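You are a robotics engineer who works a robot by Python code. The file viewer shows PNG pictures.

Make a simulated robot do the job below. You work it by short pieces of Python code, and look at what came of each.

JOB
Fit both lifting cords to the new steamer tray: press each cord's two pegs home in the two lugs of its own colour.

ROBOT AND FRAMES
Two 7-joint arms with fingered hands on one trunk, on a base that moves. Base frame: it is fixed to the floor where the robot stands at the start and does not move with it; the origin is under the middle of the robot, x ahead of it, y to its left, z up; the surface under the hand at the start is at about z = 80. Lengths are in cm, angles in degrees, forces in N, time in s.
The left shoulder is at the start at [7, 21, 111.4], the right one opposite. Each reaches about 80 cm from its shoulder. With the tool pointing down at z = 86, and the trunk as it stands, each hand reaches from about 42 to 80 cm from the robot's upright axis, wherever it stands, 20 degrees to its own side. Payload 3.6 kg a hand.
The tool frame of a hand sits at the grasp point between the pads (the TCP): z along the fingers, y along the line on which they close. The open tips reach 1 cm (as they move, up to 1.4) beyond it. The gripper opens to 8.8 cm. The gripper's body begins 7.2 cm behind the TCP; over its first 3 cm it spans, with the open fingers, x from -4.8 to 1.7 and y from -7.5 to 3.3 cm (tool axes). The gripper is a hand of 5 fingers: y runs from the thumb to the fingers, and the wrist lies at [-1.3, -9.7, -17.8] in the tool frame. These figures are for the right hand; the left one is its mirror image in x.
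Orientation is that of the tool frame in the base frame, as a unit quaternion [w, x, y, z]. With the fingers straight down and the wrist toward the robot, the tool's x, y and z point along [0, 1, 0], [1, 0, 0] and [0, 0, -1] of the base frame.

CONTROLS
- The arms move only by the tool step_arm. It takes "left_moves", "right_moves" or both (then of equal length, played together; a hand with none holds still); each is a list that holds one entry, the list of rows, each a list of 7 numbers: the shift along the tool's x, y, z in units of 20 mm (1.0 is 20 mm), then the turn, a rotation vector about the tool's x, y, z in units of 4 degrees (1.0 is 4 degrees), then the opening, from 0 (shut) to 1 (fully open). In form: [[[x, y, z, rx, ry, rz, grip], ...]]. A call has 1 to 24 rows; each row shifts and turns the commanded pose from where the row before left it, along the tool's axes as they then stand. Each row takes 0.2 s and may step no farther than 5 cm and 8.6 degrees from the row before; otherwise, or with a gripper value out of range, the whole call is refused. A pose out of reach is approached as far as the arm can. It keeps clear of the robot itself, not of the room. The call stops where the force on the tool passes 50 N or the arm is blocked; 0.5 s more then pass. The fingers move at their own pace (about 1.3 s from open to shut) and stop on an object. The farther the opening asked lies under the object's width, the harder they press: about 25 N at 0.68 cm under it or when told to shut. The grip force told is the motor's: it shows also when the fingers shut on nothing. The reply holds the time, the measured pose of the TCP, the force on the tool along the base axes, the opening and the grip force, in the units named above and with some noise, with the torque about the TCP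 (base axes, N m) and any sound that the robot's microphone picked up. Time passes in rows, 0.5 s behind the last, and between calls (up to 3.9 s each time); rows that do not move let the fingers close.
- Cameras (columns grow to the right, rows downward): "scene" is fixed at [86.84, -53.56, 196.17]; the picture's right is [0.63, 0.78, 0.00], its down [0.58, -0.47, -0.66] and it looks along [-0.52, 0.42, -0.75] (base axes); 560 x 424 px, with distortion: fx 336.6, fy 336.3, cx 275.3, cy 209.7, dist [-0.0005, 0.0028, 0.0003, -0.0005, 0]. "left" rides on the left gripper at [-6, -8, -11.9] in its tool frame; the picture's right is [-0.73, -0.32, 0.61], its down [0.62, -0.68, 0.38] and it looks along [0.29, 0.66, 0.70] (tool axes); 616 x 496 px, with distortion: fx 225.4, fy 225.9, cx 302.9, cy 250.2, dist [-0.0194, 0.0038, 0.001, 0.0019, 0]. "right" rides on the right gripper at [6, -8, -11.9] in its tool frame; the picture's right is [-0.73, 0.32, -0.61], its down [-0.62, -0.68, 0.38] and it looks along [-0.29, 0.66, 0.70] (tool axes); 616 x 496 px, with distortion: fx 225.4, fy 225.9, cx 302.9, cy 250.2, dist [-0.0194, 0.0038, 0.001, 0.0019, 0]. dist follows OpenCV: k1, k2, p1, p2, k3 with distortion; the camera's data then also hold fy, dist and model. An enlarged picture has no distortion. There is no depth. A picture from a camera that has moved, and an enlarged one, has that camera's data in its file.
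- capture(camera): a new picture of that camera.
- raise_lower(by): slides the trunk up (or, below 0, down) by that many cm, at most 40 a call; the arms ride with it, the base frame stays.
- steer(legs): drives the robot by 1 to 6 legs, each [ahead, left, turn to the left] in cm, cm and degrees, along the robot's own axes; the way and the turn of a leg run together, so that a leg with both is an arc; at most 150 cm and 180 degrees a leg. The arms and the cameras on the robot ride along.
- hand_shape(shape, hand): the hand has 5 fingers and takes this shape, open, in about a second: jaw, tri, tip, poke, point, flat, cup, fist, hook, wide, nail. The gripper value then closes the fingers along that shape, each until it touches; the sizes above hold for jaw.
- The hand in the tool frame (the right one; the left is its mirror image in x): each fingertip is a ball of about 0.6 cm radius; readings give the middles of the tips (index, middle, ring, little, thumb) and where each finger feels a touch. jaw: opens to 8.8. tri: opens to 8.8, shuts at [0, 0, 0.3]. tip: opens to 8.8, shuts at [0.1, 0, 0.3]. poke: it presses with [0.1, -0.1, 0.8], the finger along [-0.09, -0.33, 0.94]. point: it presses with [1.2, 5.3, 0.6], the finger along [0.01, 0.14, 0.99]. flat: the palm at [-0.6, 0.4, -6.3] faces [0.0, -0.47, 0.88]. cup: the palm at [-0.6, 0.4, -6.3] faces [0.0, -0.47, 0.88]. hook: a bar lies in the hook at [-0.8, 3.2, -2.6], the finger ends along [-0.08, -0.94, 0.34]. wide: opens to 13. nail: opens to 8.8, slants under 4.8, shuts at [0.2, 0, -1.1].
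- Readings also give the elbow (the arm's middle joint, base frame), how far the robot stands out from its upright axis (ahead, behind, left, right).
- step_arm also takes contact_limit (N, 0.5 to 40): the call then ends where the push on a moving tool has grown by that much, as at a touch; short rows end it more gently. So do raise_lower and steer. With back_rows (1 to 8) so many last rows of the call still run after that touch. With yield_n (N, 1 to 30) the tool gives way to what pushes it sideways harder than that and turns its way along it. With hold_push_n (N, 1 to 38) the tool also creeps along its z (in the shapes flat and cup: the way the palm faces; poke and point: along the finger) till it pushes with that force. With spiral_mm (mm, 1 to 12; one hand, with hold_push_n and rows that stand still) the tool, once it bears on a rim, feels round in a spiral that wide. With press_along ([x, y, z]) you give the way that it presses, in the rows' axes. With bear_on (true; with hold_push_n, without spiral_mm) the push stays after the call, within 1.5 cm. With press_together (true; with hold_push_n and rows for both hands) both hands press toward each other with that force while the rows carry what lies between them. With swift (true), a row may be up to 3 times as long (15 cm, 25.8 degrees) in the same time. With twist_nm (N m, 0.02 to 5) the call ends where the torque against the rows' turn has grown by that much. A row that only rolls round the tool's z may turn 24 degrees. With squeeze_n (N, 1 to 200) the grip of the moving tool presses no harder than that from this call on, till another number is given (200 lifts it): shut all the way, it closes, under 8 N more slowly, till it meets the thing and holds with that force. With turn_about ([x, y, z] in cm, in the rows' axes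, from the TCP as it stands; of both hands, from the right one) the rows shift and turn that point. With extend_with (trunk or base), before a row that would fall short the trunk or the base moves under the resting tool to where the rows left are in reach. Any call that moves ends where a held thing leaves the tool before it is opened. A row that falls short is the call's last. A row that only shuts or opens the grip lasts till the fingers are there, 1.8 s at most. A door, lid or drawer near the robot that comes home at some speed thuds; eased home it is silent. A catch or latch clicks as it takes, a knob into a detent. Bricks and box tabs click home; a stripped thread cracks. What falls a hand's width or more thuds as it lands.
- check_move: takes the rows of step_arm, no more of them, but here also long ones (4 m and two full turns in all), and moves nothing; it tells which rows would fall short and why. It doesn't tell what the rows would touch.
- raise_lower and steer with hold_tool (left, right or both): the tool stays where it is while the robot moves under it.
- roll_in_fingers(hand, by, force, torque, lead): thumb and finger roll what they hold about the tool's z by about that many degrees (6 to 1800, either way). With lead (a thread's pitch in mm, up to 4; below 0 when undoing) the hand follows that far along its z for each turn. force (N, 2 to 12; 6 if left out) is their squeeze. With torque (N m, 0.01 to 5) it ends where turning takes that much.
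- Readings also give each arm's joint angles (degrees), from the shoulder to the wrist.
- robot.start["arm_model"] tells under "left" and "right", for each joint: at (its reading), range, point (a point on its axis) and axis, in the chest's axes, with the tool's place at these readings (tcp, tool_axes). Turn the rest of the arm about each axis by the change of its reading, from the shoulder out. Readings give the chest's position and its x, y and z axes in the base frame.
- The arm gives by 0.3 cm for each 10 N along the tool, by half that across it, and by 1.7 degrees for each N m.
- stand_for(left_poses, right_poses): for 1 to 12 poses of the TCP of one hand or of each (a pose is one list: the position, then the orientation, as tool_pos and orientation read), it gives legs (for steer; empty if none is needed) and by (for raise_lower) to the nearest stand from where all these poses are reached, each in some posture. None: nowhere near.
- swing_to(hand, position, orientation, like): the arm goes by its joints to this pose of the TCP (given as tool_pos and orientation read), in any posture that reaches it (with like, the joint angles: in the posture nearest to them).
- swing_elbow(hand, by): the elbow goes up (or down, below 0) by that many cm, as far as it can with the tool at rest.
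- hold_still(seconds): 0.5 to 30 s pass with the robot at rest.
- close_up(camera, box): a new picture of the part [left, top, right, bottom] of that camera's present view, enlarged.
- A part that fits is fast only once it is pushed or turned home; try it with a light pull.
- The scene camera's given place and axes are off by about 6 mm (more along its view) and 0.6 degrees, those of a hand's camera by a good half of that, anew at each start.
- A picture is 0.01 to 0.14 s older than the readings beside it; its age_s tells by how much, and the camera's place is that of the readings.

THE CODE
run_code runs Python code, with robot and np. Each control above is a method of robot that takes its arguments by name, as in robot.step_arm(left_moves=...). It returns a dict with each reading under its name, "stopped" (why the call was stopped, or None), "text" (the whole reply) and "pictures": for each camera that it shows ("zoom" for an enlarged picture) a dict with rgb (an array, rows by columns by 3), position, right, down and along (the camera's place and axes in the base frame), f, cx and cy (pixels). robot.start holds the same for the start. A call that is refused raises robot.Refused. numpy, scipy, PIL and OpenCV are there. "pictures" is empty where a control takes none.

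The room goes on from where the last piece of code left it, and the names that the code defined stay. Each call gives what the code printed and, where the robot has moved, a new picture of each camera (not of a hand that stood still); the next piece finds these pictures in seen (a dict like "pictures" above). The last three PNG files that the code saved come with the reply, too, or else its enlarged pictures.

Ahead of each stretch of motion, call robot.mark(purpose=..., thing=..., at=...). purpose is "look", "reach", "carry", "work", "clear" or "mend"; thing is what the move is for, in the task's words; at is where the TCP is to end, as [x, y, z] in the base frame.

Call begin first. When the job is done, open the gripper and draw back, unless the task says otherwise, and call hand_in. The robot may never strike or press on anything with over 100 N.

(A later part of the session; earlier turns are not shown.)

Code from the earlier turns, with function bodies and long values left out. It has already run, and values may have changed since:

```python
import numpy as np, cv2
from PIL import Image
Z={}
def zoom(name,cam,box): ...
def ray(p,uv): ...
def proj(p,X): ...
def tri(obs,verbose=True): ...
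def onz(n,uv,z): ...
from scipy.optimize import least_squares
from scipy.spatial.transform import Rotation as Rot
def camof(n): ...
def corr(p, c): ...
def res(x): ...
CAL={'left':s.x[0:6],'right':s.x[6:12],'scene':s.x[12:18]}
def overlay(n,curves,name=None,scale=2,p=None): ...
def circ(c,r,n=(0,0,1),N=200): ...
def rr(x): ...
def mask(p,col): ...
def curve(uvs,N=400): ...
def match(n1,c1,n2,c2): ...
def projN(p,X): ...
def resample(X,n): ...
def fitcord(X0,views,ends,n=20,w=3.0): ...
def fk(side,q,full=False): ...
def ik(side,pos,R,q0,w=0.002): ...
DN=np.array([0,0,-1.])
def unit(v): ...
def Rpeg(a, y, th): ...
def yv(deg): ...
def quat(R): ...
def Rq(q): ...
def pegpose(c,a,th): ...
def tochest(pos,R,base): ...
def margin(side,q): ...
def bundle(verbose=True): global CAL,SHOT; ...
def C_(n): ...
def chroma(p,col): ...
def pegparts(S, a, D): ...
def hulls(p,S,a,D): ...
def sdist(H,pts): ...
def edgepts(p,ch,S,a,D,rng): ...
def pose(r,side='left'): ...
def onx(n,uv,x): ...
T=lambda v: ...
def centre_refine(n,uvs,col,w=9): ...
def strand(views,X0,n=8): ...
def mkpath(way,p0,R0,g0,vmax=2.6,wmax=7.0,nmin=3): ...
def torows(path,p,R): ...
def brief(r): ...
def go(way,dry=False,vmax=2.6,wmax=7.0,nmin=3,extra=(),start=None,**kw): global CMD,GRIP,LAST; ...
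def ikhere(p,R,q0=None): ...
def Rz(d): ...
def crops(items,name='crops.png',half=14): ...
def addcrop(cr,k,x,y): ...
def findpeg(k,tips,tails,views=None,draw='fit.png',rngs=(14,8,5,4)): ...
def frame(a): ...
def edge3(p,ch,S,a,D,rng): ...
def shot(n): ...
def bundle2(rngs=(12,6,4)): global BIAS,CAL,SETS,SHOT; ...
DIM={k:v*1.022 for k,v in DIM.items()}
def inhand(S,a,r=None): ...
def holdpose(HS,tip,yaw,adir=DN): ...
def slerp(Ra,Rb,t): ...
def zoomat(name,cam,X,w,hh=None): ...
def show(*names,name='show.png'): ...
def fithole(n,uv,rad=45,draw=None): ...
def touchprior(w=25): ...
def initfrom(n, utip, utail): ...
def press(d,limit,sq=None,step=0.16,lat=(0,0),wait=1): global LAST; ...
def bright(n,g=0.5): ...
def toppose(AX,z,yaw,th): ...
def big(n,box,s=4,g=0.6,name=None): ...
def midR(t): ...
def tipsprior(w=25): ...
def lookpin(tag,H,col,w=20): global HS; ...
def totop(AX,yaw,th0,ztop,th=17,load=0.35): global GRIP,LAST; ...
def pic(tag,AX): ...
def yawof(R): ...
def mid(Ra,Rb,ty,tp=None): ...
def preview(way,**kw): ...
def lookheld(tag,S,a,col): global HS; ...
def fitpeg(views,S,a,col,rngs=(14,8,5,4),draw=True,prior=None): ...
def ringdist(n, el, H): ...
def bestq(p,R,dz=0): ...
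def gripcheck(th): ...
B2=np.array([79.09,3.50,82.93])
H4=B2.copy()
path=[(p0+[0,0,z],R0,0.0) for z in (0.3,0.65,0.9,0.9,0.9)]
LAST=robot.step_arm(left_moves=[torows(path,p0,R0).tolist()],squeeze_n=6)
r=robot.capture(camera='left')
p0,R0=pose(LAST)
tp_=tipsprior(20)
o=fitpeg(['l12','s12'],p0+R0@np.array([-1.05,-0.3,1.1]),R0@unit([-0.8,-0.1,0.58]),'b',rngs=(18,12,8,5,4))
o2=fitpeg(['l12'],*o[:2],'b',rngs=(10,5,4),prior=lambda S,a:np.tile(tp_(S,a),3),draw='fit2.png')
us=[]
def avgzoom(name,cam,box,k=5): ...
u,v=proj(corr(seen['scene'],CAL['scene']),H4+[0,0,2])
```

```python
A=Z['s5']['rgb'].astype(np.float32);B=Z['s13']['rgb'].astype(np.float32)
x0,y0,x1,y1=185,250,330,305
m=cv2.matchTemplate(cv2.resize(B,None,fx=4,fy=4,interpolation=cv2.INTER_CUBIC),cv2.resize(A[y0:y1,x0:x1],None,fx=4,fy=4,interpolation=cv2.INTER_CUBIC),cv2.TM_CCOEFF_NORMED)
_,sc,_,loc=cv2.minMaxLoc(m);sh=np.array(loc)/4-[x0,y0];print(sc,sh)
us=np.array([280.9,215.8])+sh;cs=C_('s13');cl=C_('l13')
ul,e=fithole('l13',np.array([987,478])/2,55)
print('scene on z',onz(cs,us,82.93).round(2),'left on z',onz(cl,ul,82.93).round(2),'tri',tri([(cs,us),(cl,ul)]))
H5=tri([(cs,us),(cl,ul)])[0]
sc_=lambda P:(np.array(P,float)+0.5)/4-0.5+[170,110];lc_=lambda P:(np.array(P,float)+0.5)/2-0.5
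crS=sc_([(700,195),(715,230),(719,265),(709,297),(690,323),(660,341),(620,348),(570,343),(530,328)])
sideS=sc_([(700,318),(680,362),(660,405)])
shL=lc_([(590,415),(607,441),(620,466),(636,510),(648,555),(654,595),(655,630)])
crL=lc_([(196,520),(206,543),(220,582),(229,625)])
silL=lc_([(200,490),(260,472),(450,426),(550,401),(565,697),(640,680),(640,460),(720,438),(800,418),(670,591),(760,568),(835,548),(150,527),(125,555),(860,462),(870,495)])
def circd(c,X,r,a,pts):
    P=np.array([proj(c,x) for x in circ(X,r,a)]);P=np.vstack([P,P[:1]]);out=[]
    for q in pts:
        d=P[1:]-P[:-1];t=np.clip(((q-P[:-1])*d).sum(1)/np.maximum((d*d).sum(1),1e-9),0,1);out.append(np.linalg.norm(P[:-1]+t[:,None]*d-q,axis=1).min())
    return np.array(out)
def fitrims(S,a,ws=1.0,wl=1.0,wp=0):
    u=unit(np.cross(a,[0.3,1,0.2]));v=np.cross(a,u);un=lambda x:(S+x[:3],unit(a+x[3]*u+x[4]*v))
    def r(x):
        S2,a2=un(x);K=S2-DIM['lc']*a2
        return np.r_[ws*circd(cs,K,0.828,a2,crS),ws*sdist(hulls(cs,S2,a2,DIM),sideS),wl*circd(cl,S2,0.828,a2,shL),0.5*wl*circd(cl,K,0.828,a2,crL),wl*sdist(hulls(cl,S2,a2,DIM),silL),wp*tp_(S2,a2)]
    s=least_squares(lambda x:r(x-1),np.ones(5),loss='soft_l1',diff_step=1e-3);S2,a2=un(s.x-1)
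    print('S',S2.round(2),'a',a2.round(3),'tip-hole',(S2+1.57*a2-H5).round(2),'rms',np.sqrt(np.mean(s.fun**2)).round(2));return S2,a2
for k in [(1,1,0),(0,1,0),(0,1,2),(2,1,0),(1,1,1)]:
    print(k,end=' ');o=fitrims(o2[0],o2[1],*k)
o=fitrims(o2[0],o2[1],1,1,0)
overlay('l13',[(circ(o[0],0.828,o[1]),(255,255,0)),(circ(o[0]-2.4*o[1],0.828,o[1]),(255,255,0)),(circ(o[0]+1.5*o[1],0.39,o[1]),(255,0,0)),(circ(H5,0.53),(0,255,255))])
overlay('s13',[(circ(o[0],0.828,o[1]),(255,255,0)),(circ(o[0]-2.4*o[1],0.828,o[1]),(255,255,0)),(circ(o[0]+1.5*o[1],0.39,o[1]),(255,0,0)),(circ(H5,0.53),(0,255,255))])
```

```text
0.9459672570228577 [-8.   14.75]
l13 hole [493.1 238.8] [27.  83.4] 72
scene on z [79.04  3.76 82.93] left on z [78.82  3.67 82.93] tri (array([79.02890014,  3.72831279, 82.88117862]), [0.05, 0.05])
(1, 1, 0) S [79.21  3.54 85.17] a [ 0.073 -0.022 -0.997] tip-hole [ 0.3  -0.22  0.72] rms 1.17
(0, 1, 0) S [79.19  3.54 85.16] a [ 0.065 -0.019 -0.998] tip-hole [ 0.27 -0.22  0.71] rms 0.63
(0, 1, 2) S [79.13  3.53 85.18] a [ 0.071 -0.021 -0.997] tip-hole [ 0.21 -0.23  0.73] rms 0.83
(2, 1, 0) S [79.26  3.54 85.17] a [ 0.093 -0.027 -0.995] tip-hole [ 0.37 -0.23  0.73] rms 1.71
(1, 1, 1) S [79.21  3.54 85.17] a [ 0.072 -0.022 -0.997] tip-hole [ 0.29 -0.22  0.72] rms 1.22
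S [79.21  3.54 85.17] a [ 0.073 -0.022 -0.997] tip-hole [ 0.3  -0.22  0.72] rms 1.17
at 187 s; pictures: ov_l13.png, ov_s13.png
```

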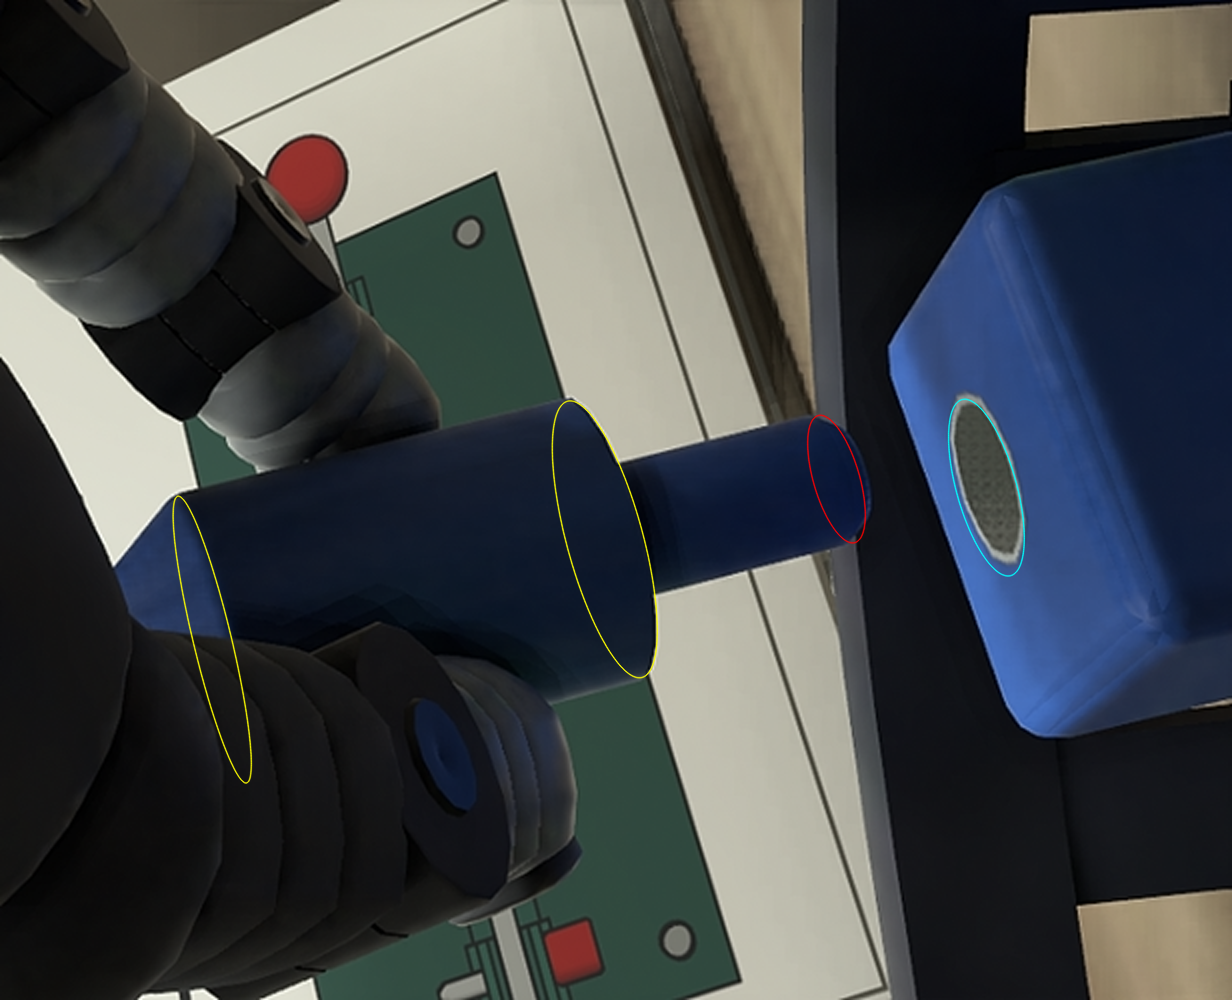

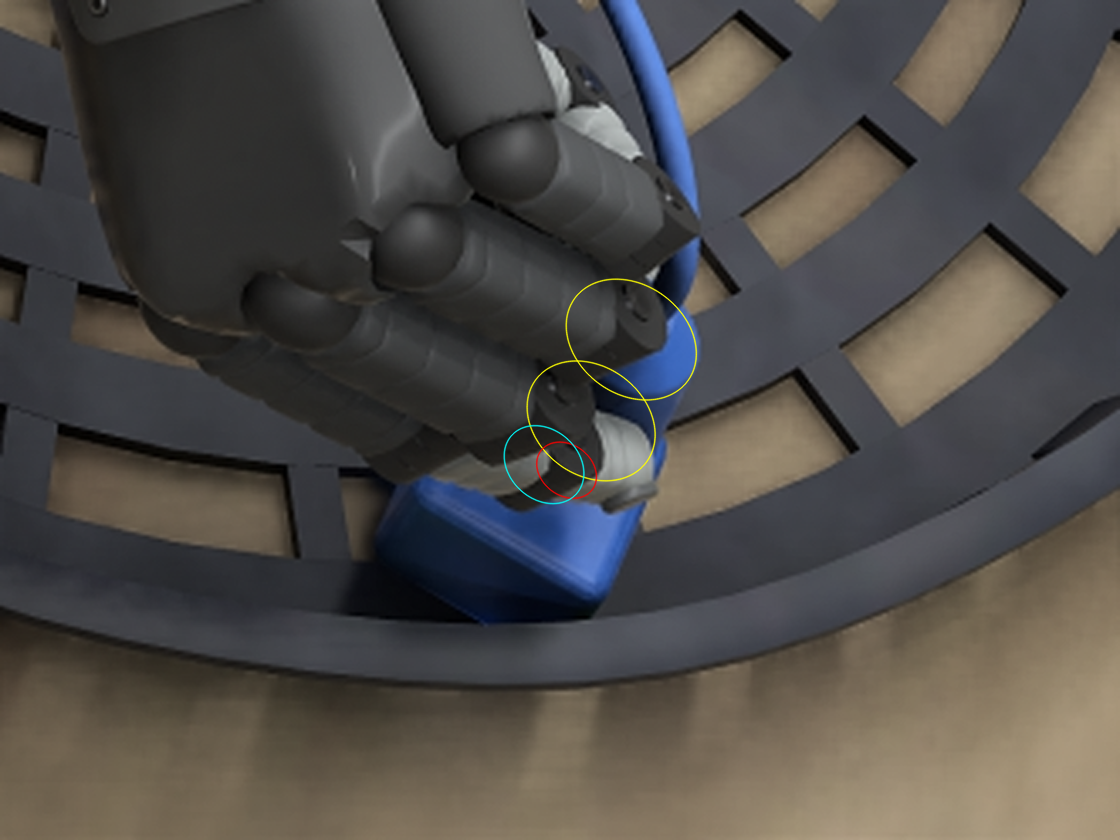

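```python
OK=o
Image.fromarray(cv2.resize(bright('l10',0.5)[150:420,0:520],None,fx=3,fy=3,interpolation=cv2.INTER_CUBIC)).save('a.png')
Image.fromarray(cv2.resize(bright('s10',0.7)[110:290,210:390],None,fx=5,fy=5,interpolation=cv2.INTER_CUBIC)).save('b.png')
for n in ('l9','l10','l11','l12','l13'): print(n,np.round(Z[n]['position'],2),np.round(Z[n]['along'],4))
```

```text
l9 [63.65  2.57 89.22] [ 0.9829 -0.1297 -0.1304]
l10 [63.65  2.57 89.22] [ 0.9829 -0.1296 -0.1304]
l11 [63.54  2.34 87.49] [ 0.9829 -0.1291 -0.1314]
l12 [63.43  2.29 88.44] [ 0.9829 -0.1304 -0.1304]
l13 [63.43  2.29 88.44] [ 0.9829 -0.1304 -0.1304]
at 187 s; pictures: a.png, b.png
```

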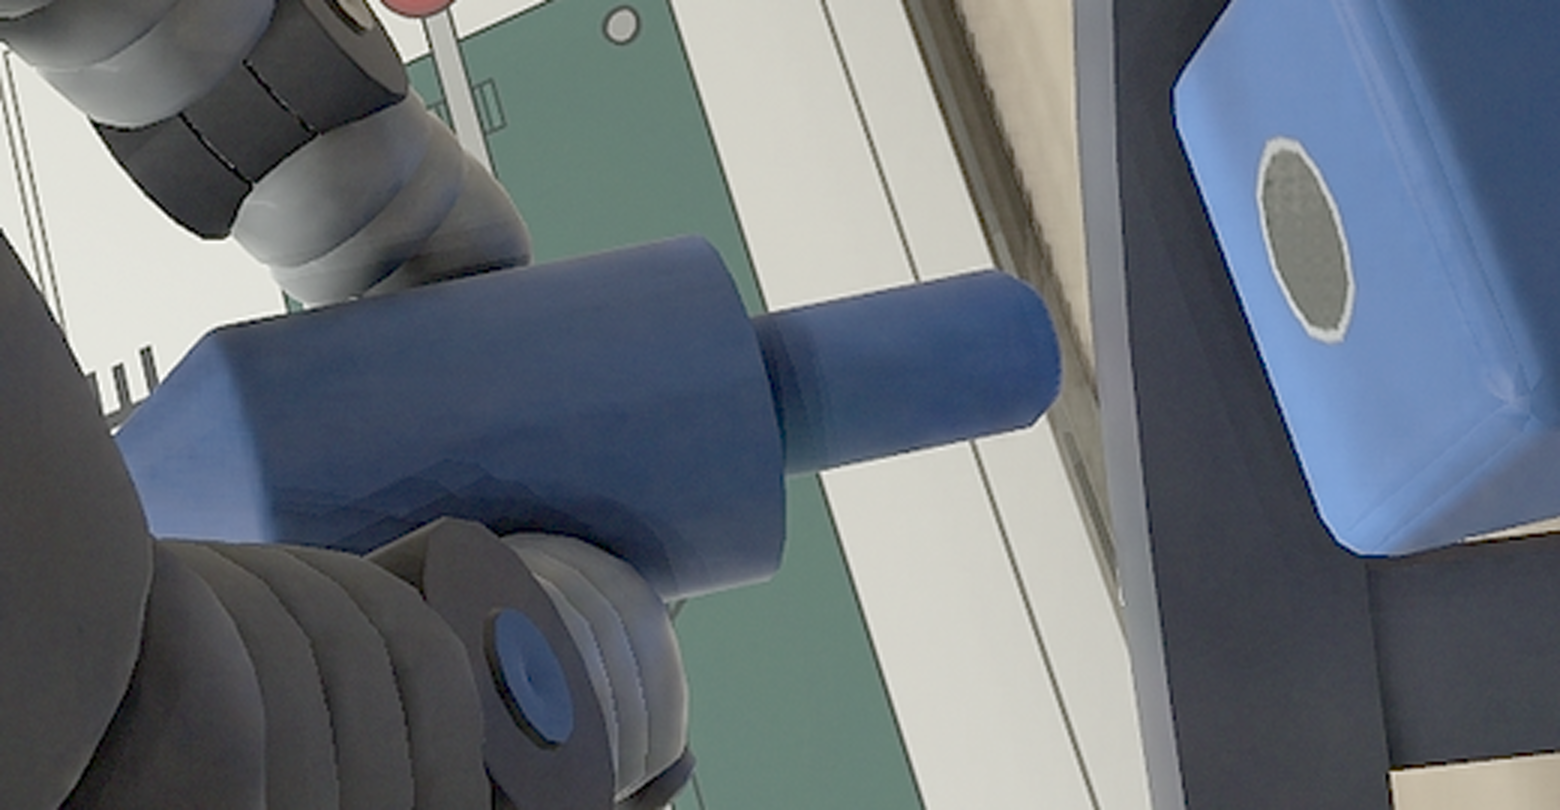

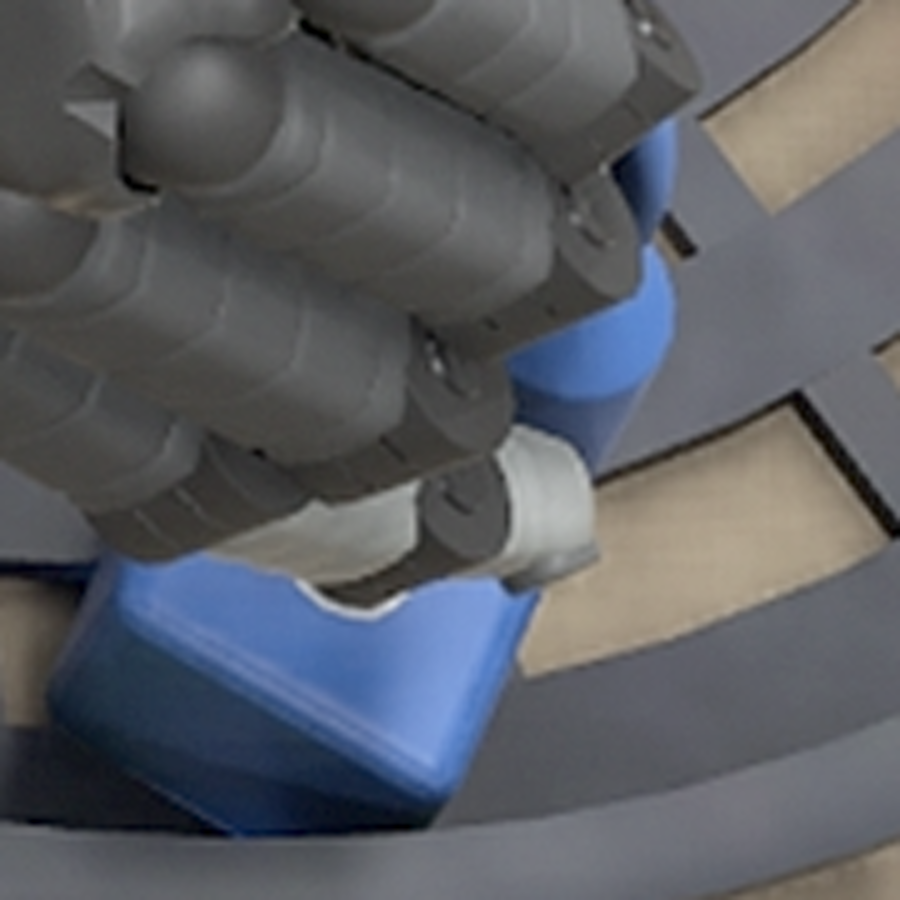

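```python
keep=(cs,cl,crS,sideS,shL,crL,silL,H5)
cs=C_('s10');cl=C_('l10');H5=B2
sc2=lambda P:(np.array(P,float)+0.5)/5-0.5+[210,110];lc2=lambda P:(np.array(P,float)+0.5)/3-0.5+[0,150]
crS=sc2([(657,255),(672,290),(675,320),(664,355),(640,383),(610,396),(570,398),(535,392)])
sideS=sc2([(655,375),(635,415),(612,455)])
shL=lc2([(718,255),(735,285),(750,318),(768,370),(780,425),(786,478),(785,530)])
crL=lc2([(228,355),(243,395),(262,465),(273,530)])
silL=lc2([(230,324),(280,313),(560,261),(680,237),(690,596),(755,581),(775,312),(880,290),(980,269),(800,476),(900,455),(1010,431),(170,375),(130,414),(1055,330),(1061,370)])
for k in [(1,1,0),(0,1,0),(2,1,0)]:
    print(k,end=' ');fitrims(np.array([79.2,3.74,85.9]),unit([0,0,-1]),*k)
cs,cl,crS,sideS,shL,crL,silL,H5=keep
```

```text
(1, 1, 0) S [79.24  3.73 85.87] a [ 0.027  0.028 -0.999] tip-hole [0.19 0.27 1.37] rms 0.8
(0, 1, 0) S [79.19  3.73 85.88] a [ 0.029  0.024 -0.999] tip-hole [0.15 0.27 1.38] rms 0.55
(2, 1, 0) S [79.25  3.73 85.87] a [ 0.031  0.031 -0.999] tip-hole [0.21 0.28 1.37] rms 1.18
at 187 s; pictures: none, as the robot has not moved
```

```python
S,a=OK;H5=np.array([79.03,3.69,82.90])
p0,R0=pose(LAST);tip=S+1.57*a
ax=np.cross(a,DN);dR=Rot.from_rotvec(unit(ax)*np.arcsin(np.linalg.norm(ax))*0.85).as_matrix()
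tgt=H5+[0,0,0.22]
p1=tgt+dR@(p0-tip);R1=dR@R0
print((p1-p0).round(2))
robot.mark(purpose='carry',thing='blue peg',at=(p1-[0,0,1.0]).round(1).tolist())
path=[(p0+(p1-p0)*t,slerp(R0,R1,t),0.0) for t in (0.3,0.7,1.0)]
LAST=robot.step_arm(left_moves=[torows(path,p0,R0).tolist()]);brief(LAST);gripcheck(52)
Z['l14']=robot.close_up(camera='left',box=[280,245,380,325])['pictures']['zoom']
Z['s14']=robot.close_up(camera='scene',box=[370,319,414,353])['pictures']['zoom']
print(np.round(Z['l14']['position'],2))
Se,ae=tgt-1.57*(dR@a),dR@a
overlay('l14',[(circ(Se,0.828,ae),(255,255,0)),(circ(Se-2.4*ae,0.828,ae),(255,255,0)),(circ(Se+1.5*ae,0.39,ae),(255,0,0)),(circ(H5,0.5),(0,255,255))])
Image.fromarray(cv2.resize(bright('l14',0.5),None,fx=2,fy=2,interpolation=cv2.INTER_CUBIC)).save('a.png')
Image.fromarray(cv2.resize(bright('s14',0.7)[110:330,170:400],None,fx=4,fy=4,interpolation=cv2.INTER_CUBIC)).save('b.png')
```

```text
[-0.1   0.13 -0.46]
stopped: None | t 188.1 | pos [78.73, 3.42, 86.31] | F [-0.3, -0.7, -0.3] T [0.02, -0.01, 0.0] | w 0.5 gf 6.6 | q [86.3, 31.7, -117.3, 90.9, 8.1, -44.0, 42.6] | chest z 115.92
    left_fingertips: [[-0.11, 0.93, 0.41], [0.71, -0.2, -4.96], [2.12, -0.38, -5.51], [3.05, -0.48, -5.94], [0.19, -1.45, 0.35]]
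    left_touch: [[-0.06, 0.66, 0.44], -, -, -, [0.21, -1.07, 0.28]]
    left joints allow a turn about the tool's z of: [30.0, -60.0]
contact outward of tip centres: 0.05 -0.04 tips apart 2.4
[63.5   2.47 88.95]
at 188 s; pictures: scene, left, ov_l14.png, a.png, b.png
```

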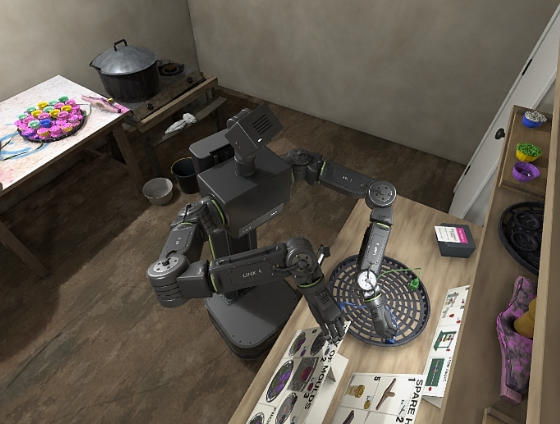

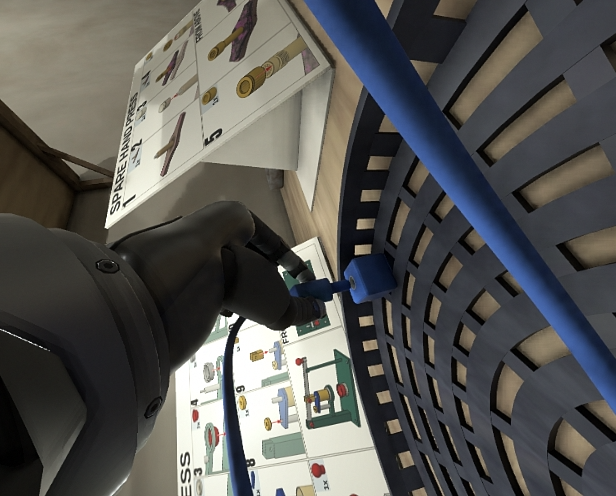

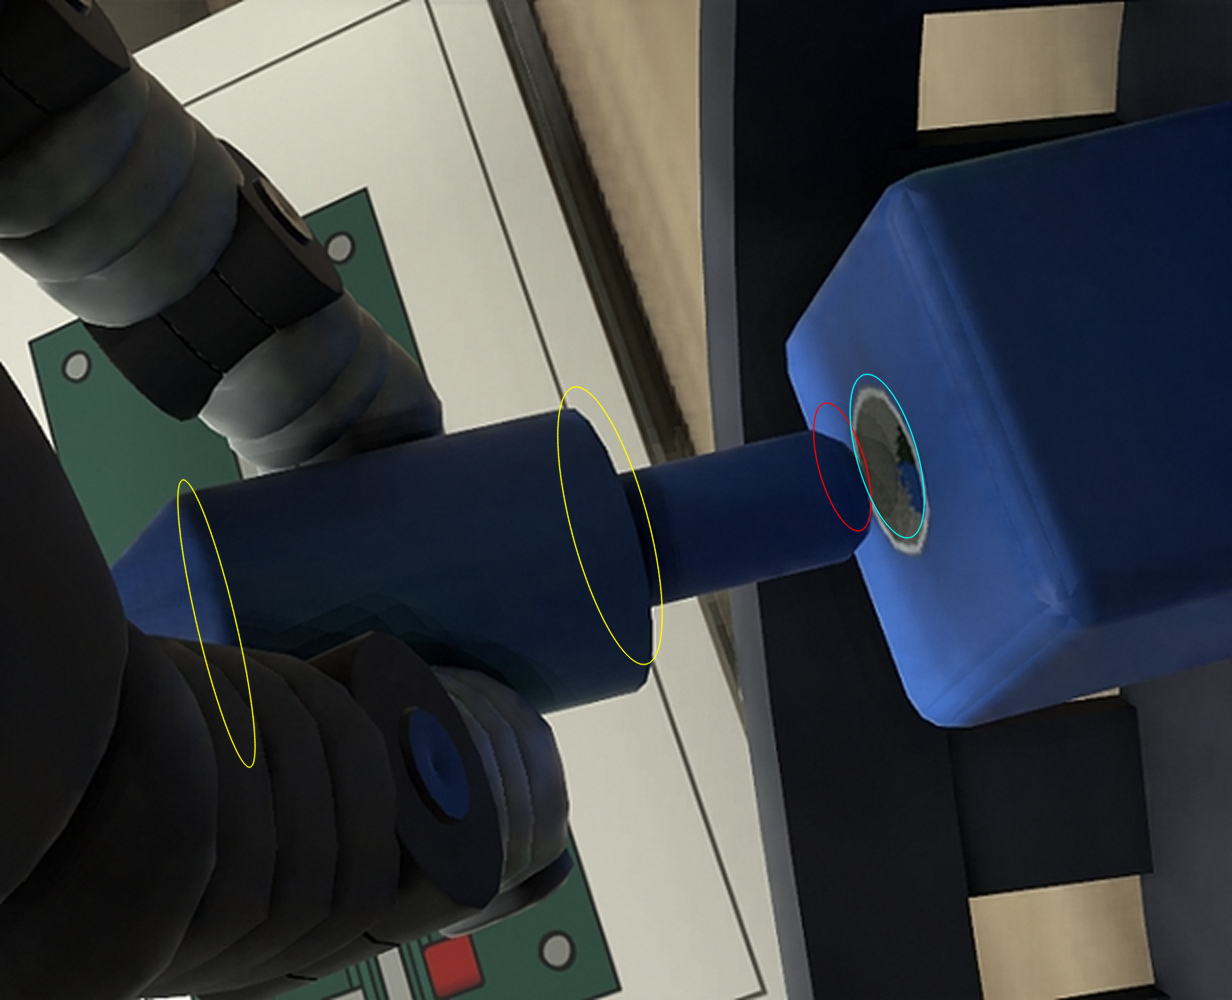

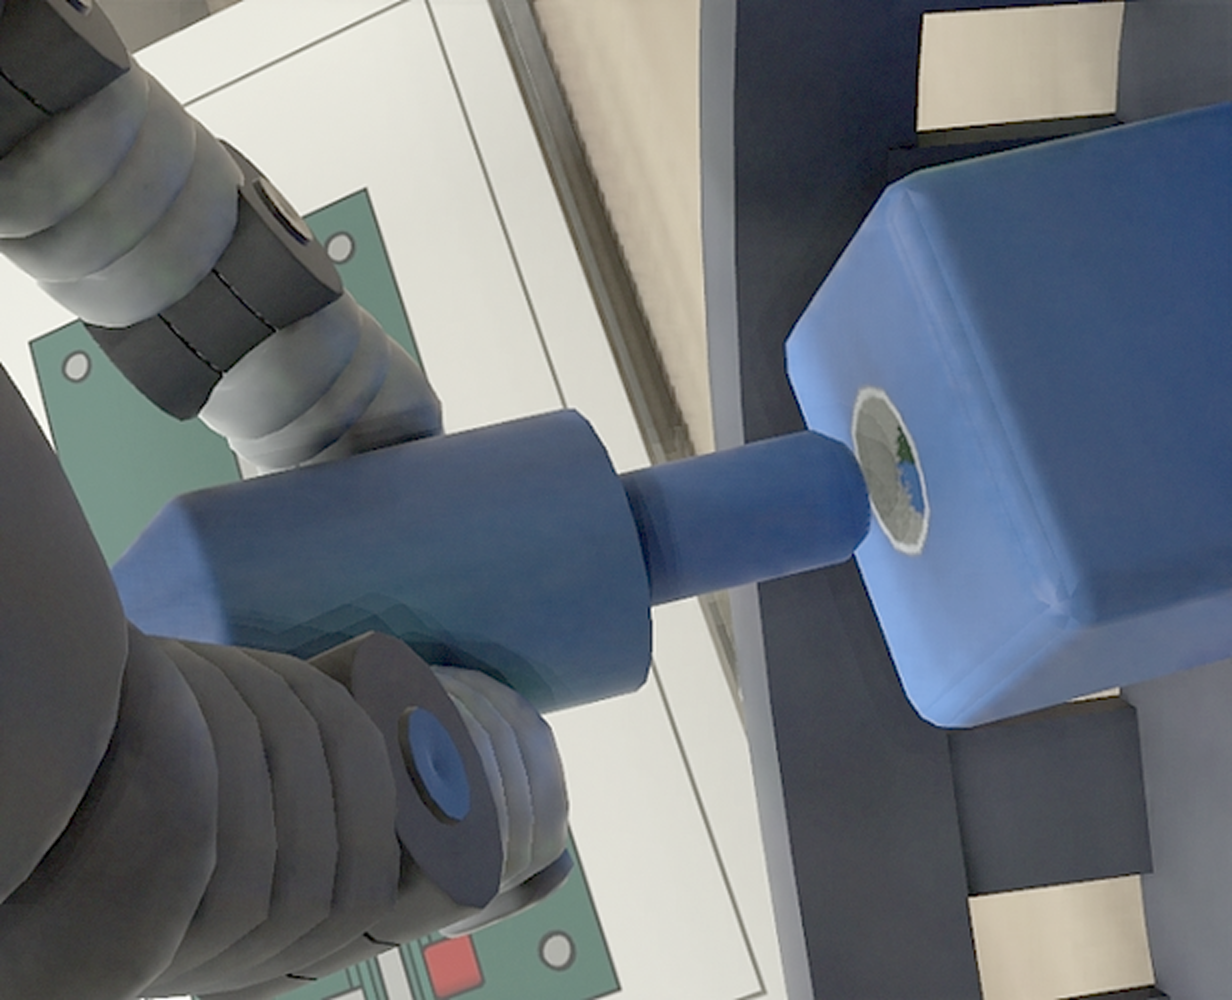

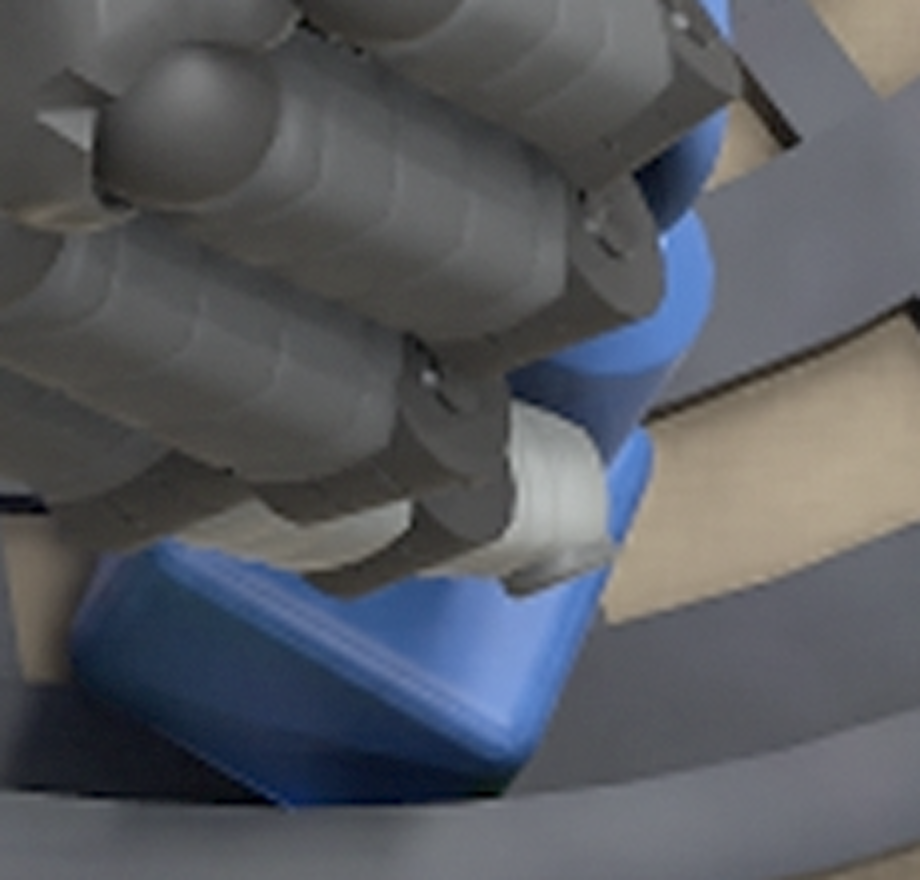

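```python
cs=C_('s14');cl=C_('l14');tp_=tipsprior(20)
print([(k,Z['s14'][k],Z['s13'][k]) for k in ('f','cx','cy')])
ul,e=fithole('l14',np.array([890,470])/2,55);print(ul*2)
H5,e=tri([(cs,us),(cl,np.array([890.5,470.5])/2-0.25)]);print(H5.round(2),e)
crS=sc_([(697,218),(711,255),(713,290),(700,328),(676,356),(645,370),(605,375),(560,371)])
sideS=sc_([(690,345),(665,388),(642,420)])
shL=lc_([(590,424),(606,450),(619,476),(634,520),(645,565),(651,605),(652,645)])
crL=lc_([(196,522),(206,546),(220,588),(229,630)])
silL=lc_([(200,491),(260,474),(455,431),(550,411),(565,708),(630,693),(640,469),(720,449),(795,432),(670,602),(760,580),(835,561),(150,527),(125,555),(860,472),(869,505)])
for k in [(1,1,0),(0,1,0),(0,1,2),(2,1,0)]:
    print(k,end=' ');o=fitrims(Se,ae,*k)
o=fitrims(Se,ae,1,1,0)
tip=o[0]+1.57*o[1];mir=tip*[1,1,-1]+[0,0,2*H5[2]]
overlay('l14',[(circ(o[0],0.828,o[1]),(255,255,0)),(circ(o[0]+1.45*o[1],0.39,o[1]),(255,0,0)),(circ(tip,0.3,o[1]),(255,0,0)),(circ(mir,0.3),(255,0,255)),(circ(H5,0.5),(0,255,255))])
```

```text
[('f', 4160.0, 4160.0), ('cx', -1163.2, -1163.2), ('cy', -1352.5, -1352.5)]
l14 hole [444.7 235. ] [28.7 82.2] 57
[889.36254883 470.00427246]
[79.03  3.78 82.89] [0.0, 0.0]
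(1, 1, 0) S [79.07  3.82 84.74] a [-0.001  0.014 -1.   ] tip-hole [0.04 0.06 0.27] rms 0.97
(0, 1, 0) S [79.05  3.82 84.74] a [-0.005  0.012 -1.   ] tip-hole [0.01 0.05 0.28] rms 0.84
(0, 1, 2) S [78.89  3.81 84.79] a [ 0.01   0.009 -1.   ] tip-hole [-0.13  0.04  0.33] rms 1.02
(2, 1, 0) S [79.09  3.82 84.73] a [ 0.006  0.017 -1.   ] tip-hole [0.06 0.06 0.27] rms 1.18
S [79.07  3.82 84.74] a [-0.001  0.014 -1.   ] tip-hole [0.04 0.06 0.27] rms 0.97
at 188 s; pictures: ov_l14.png
```

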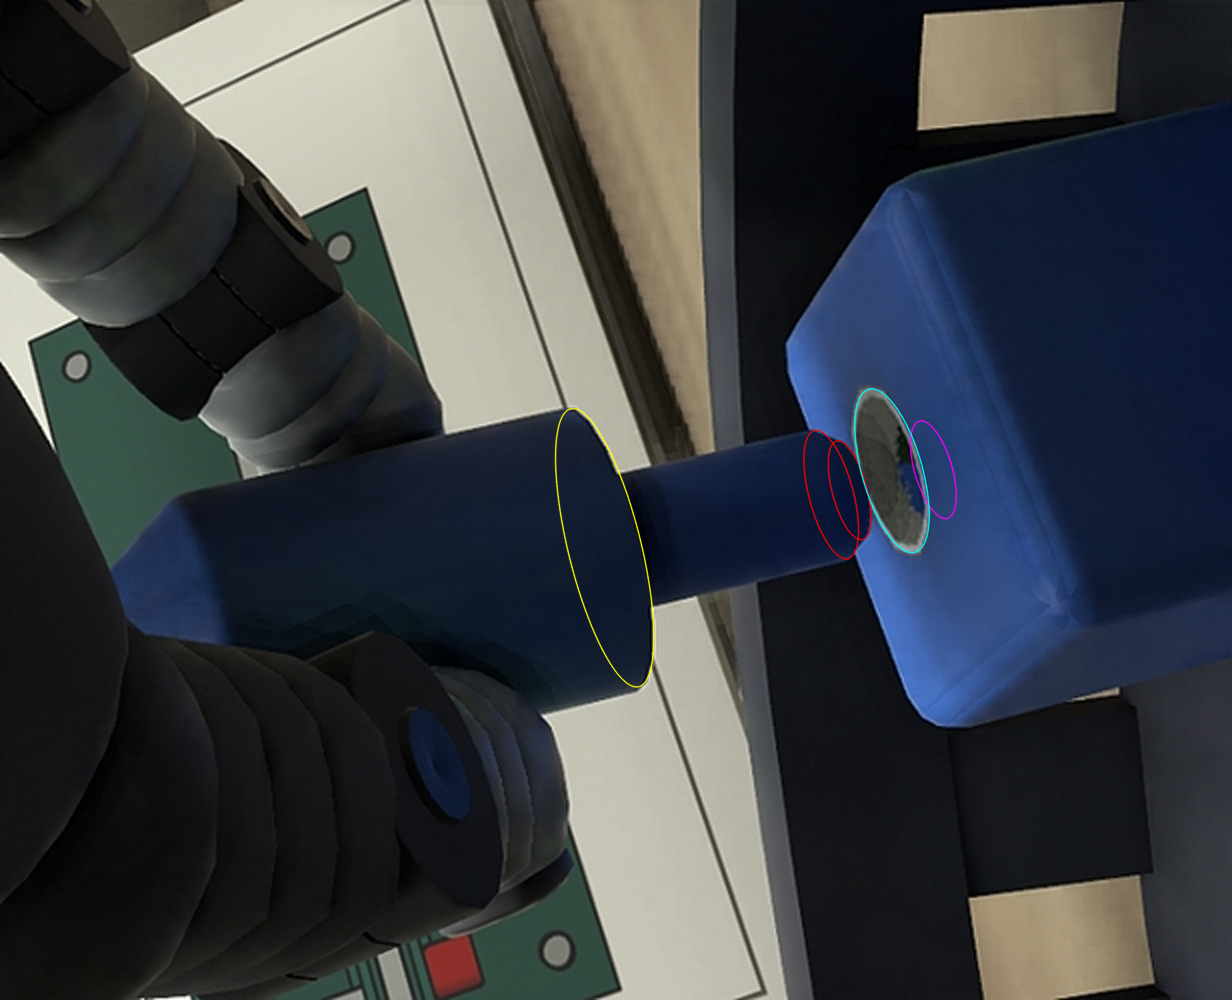

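```python
p0,R0=pose(LAST);GRIP=0.0
robot.mark(purpose='work',thing='blue peg',at=(p0-[0,0,1.1]).round(1).tolist())
press(1.15,4,step=0.12,lat=(-0.03,-0.05),wait=0)
gripcheck(52)
Z['l15']=robot.close_up(camera='left',box=[280,245,380,325])['pictures']['zoom'];print(np.round(Z['l15']['position'],2))
Image.fromarray(cv2.resize(bright('l15',0.5),None,fx=2,fy=2,interpolation=cv2.INTER_CUBIC)).save('a.png')
```

```text
stopped: stopped in row 10 (left hand): the force on the tool changed by as much as was asked; the commanded pose now lies on the row's line, as far along as the tool got | t 190.7 | pos [78.61, 3.34, 85.5] | F [0.2, -1.3, 1.7] T [-0.01, -0.01, -0.03] | w 0.5 gf 5.7 | q [84.8, 31.4, -116.8, 90.1, 6.9, -44.0, 42.9] | chest z 115.92
    left_fingertips: [[-0.11, 1.08, 0.39], [0.71, -0.2, -4.96], [2.12, -0.38, -5.51], [3.05, -0.48, -5.94], [0.31, -1.54, 0.25]]
    left_touch: [[-0.01, 0.6, 0.34], -, -, -, [0.39, -1.06, 0.35]]
    left joints allow a turn about the tool's z of: [40.0, -120.0]
    stopped in row 10 (left hand): the force on the tool changed by as much as was asked; the commanded pose now lies on the row's line, as far along as the tool got
contact outward of tip centres: 0.02 0.13 tips apart 2.66
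[63.42  2.46 88.21]
at 191 s; pictures: scene, left, a.png
```

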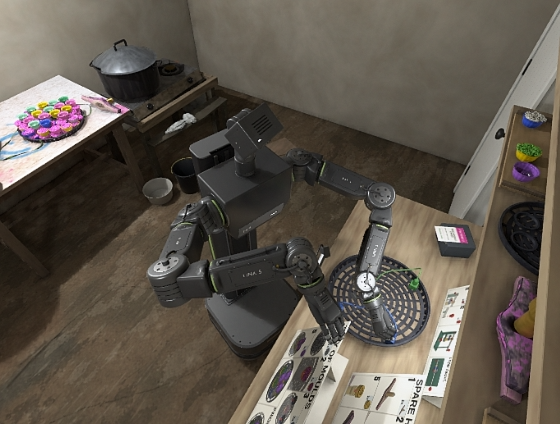

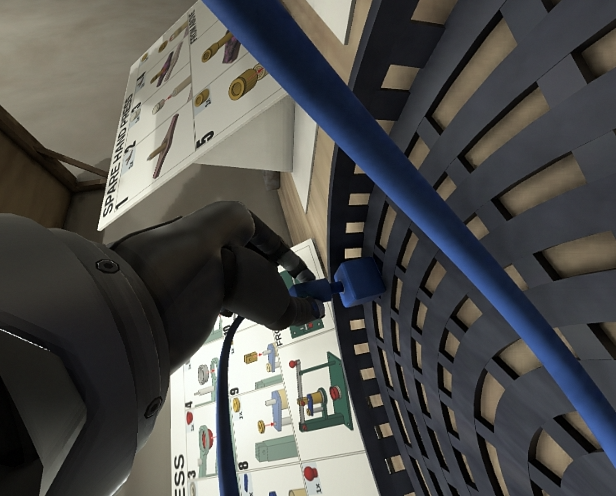

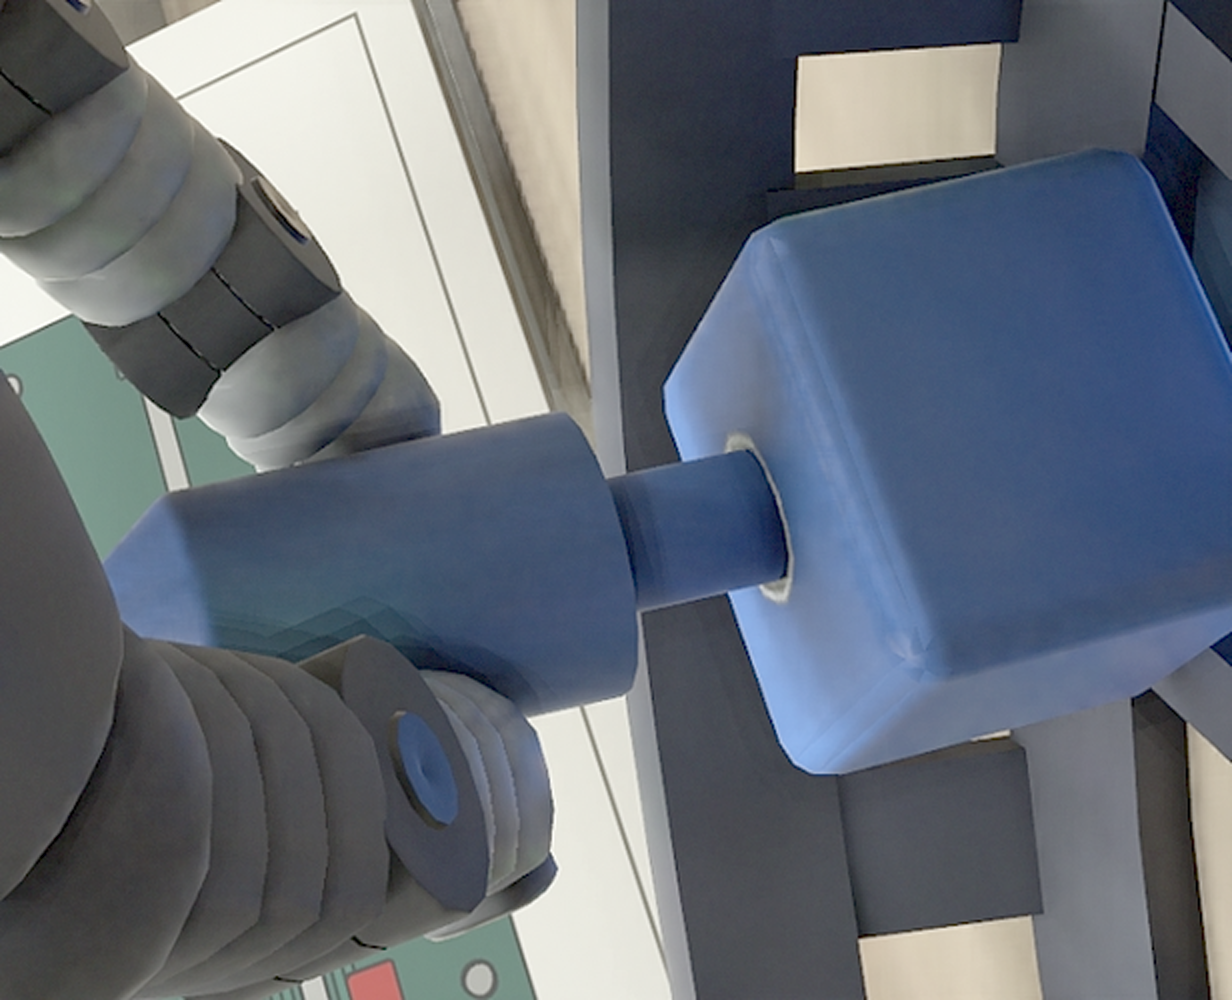

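```python
press(0.85,6,sq=9,step=0.12,wait=1)
gripcheck(52)
Z['l16']=robot.close_up(camera='left',box=[280,245,380,325])['pictures']['zoom'];print(np.round(Z['l16']['position'],2))
o=fitpeg(['l16'],H5+[0,0,0.8],np.array([0,0,-1.]),'b',rngs=(18,10,5,4),prior=lambda S,a:np.r_[20*(S+a*(S[2]-H5[2])-H5)[:2]],draw=False);print(o[0].round(2),o[1].round(3),o[3:])
Image.fromarray(cv2.resize(bright('l16',0.5),None,fx=2,fy=2,interpolation=cv2.INTER_CUBIC)).save('a.png')
```

```text
stopped: stopped in row 8 (left hand): the force on the tool changed by as much as was asked; the commanded pose now lies on the row's line, as far along as the tool got | t 192.8 | pos [78.7, 3.25, 85.26] | F [0.5, -0.3, 1.1] T [0.02, -0.02, 0.02] | w 0.53 gf 9.1 | q [84.3, 31.4, -116.6, 89.9, 6.5, -44.0, 42.9] | chest z 115.92
    left_fingertips: [[0.02, 0.97, 0.36], [0.71, -0.2, -4.96], [2.12, -0.38, -5.51], [3.05, -0.48, -5.94], [0.45, -1.32, 0.34]]
    left_touch: [[0.07, 0.64, 0.38], -, -, -, [0.27, -0.89, 0.3]]
    left joints allow a turn about the tool's z of: [40.0, -120.0]
    stopped in row 8 (left hand): the force on the tool changed by as much as was asked; the commanded pose now lies on the row's line, as far along as the tool got
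contact outward of tip centres: 0.05 -0.14 tips apart 2.33
[63.44  2.39 87.89]
[79.12  3.71 83.84] [ 0.025  0.05  -0.998] ([41], 0.4073802068880217)
at 193 s; pictures: scene, a.png
```

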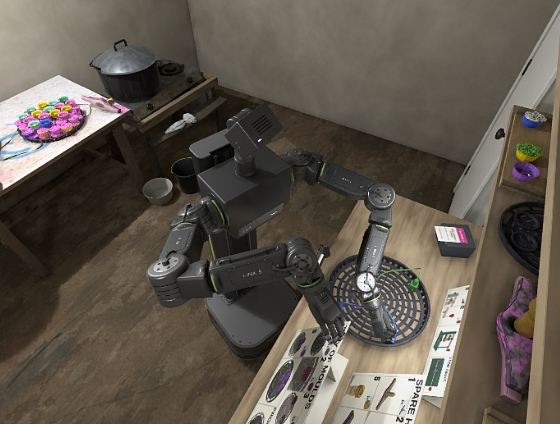

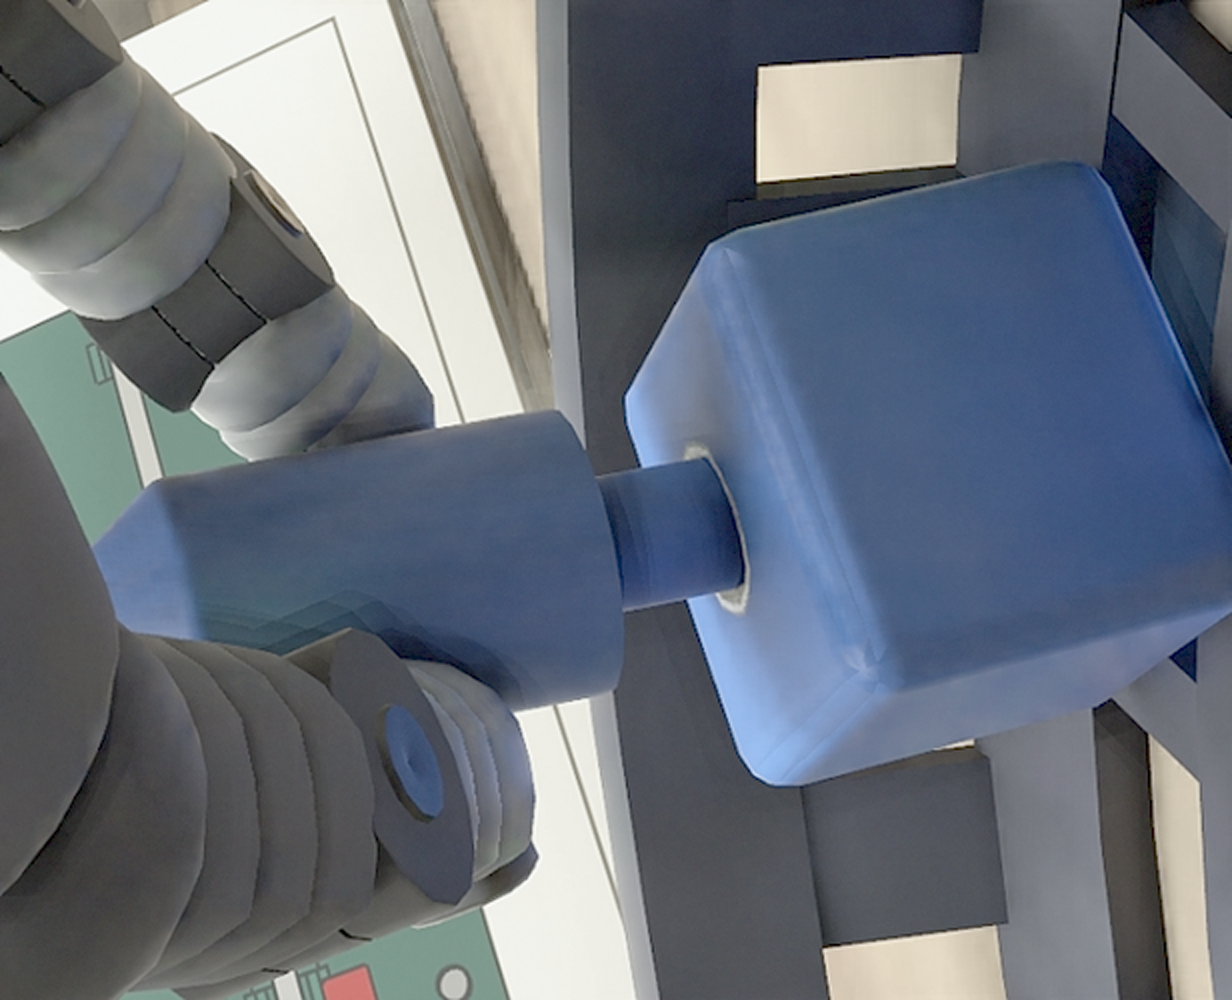

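```python
press(1.0,8.5,sq=10,step=0.15,lat=(0.03,0.12),wait=0)
gripcheck(52)
Z['l17']=robot.close_up(camera='left',box=[280,245,380,325])['pictures']['zoom'];print(np.round(Z['l17']['position'],2))
o=fitpeg(['l17'],H5+[0,0,0.8],np.array([0,0,-1.]),'b',rngs=(18,10,5,4),prior=lambda S,a:np.r_[20*(S+a*(S[2]-H5[2])-H5)[:2]],draw=False);print(o[0].round(2),o[1].round(3),o[3:])
Image.fromarray(bright('l17',0.5)).save('a.png')
zoom('sw','scene',[335,270,425,360])
```

```text
stopped: stopped in row 7 (left hand): the force on the tool changed by as much as was asked; the commanded pose now lies on the row's line, as far along as the tool got | t 194.9 | pos [78.65, 3.26, 84.83] | F [-1.0, -0.6, 4.8] T [-0.03, -0.01, -0.01] | w 0.71 gf 9.8 | q [83.5, 31.4, -116.2, 89.2, 5.8, -43.7, 43.0] | chest z 115.87
    left_fingertips: [[0.02, 0.97, 0.36], [0.71, -0.2, -4.96], [2.12, -0.38, -5.51], [3.05, -0.48, -5.94], [0.3, -1.3, 0.17]]
    left_touch: [[-0.02, 0.72, 0.44], -, -, -, [0.36, -0.88, 0.2]]
    left joints allow a turn about the tool's z of: [40.0, -120.0]
    stopped in row 7 (left hand): the force on the tool changed by as much as was asked; the commanded pose now lies on the row's line, as far along as the tool got
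contact outward of tip centres: 0.04 0.06 tips apart 2.3
[63.54  2.41 87.51]
[79.27  3.68 83.56] [ 0.032  0.032 -0.999] ([38], 0.32825302610013063)
sw (420, 560, 3) 1570.0 -208.8 -281.5
at 195 s; pictures: scene, left, a.png, sw.png
```

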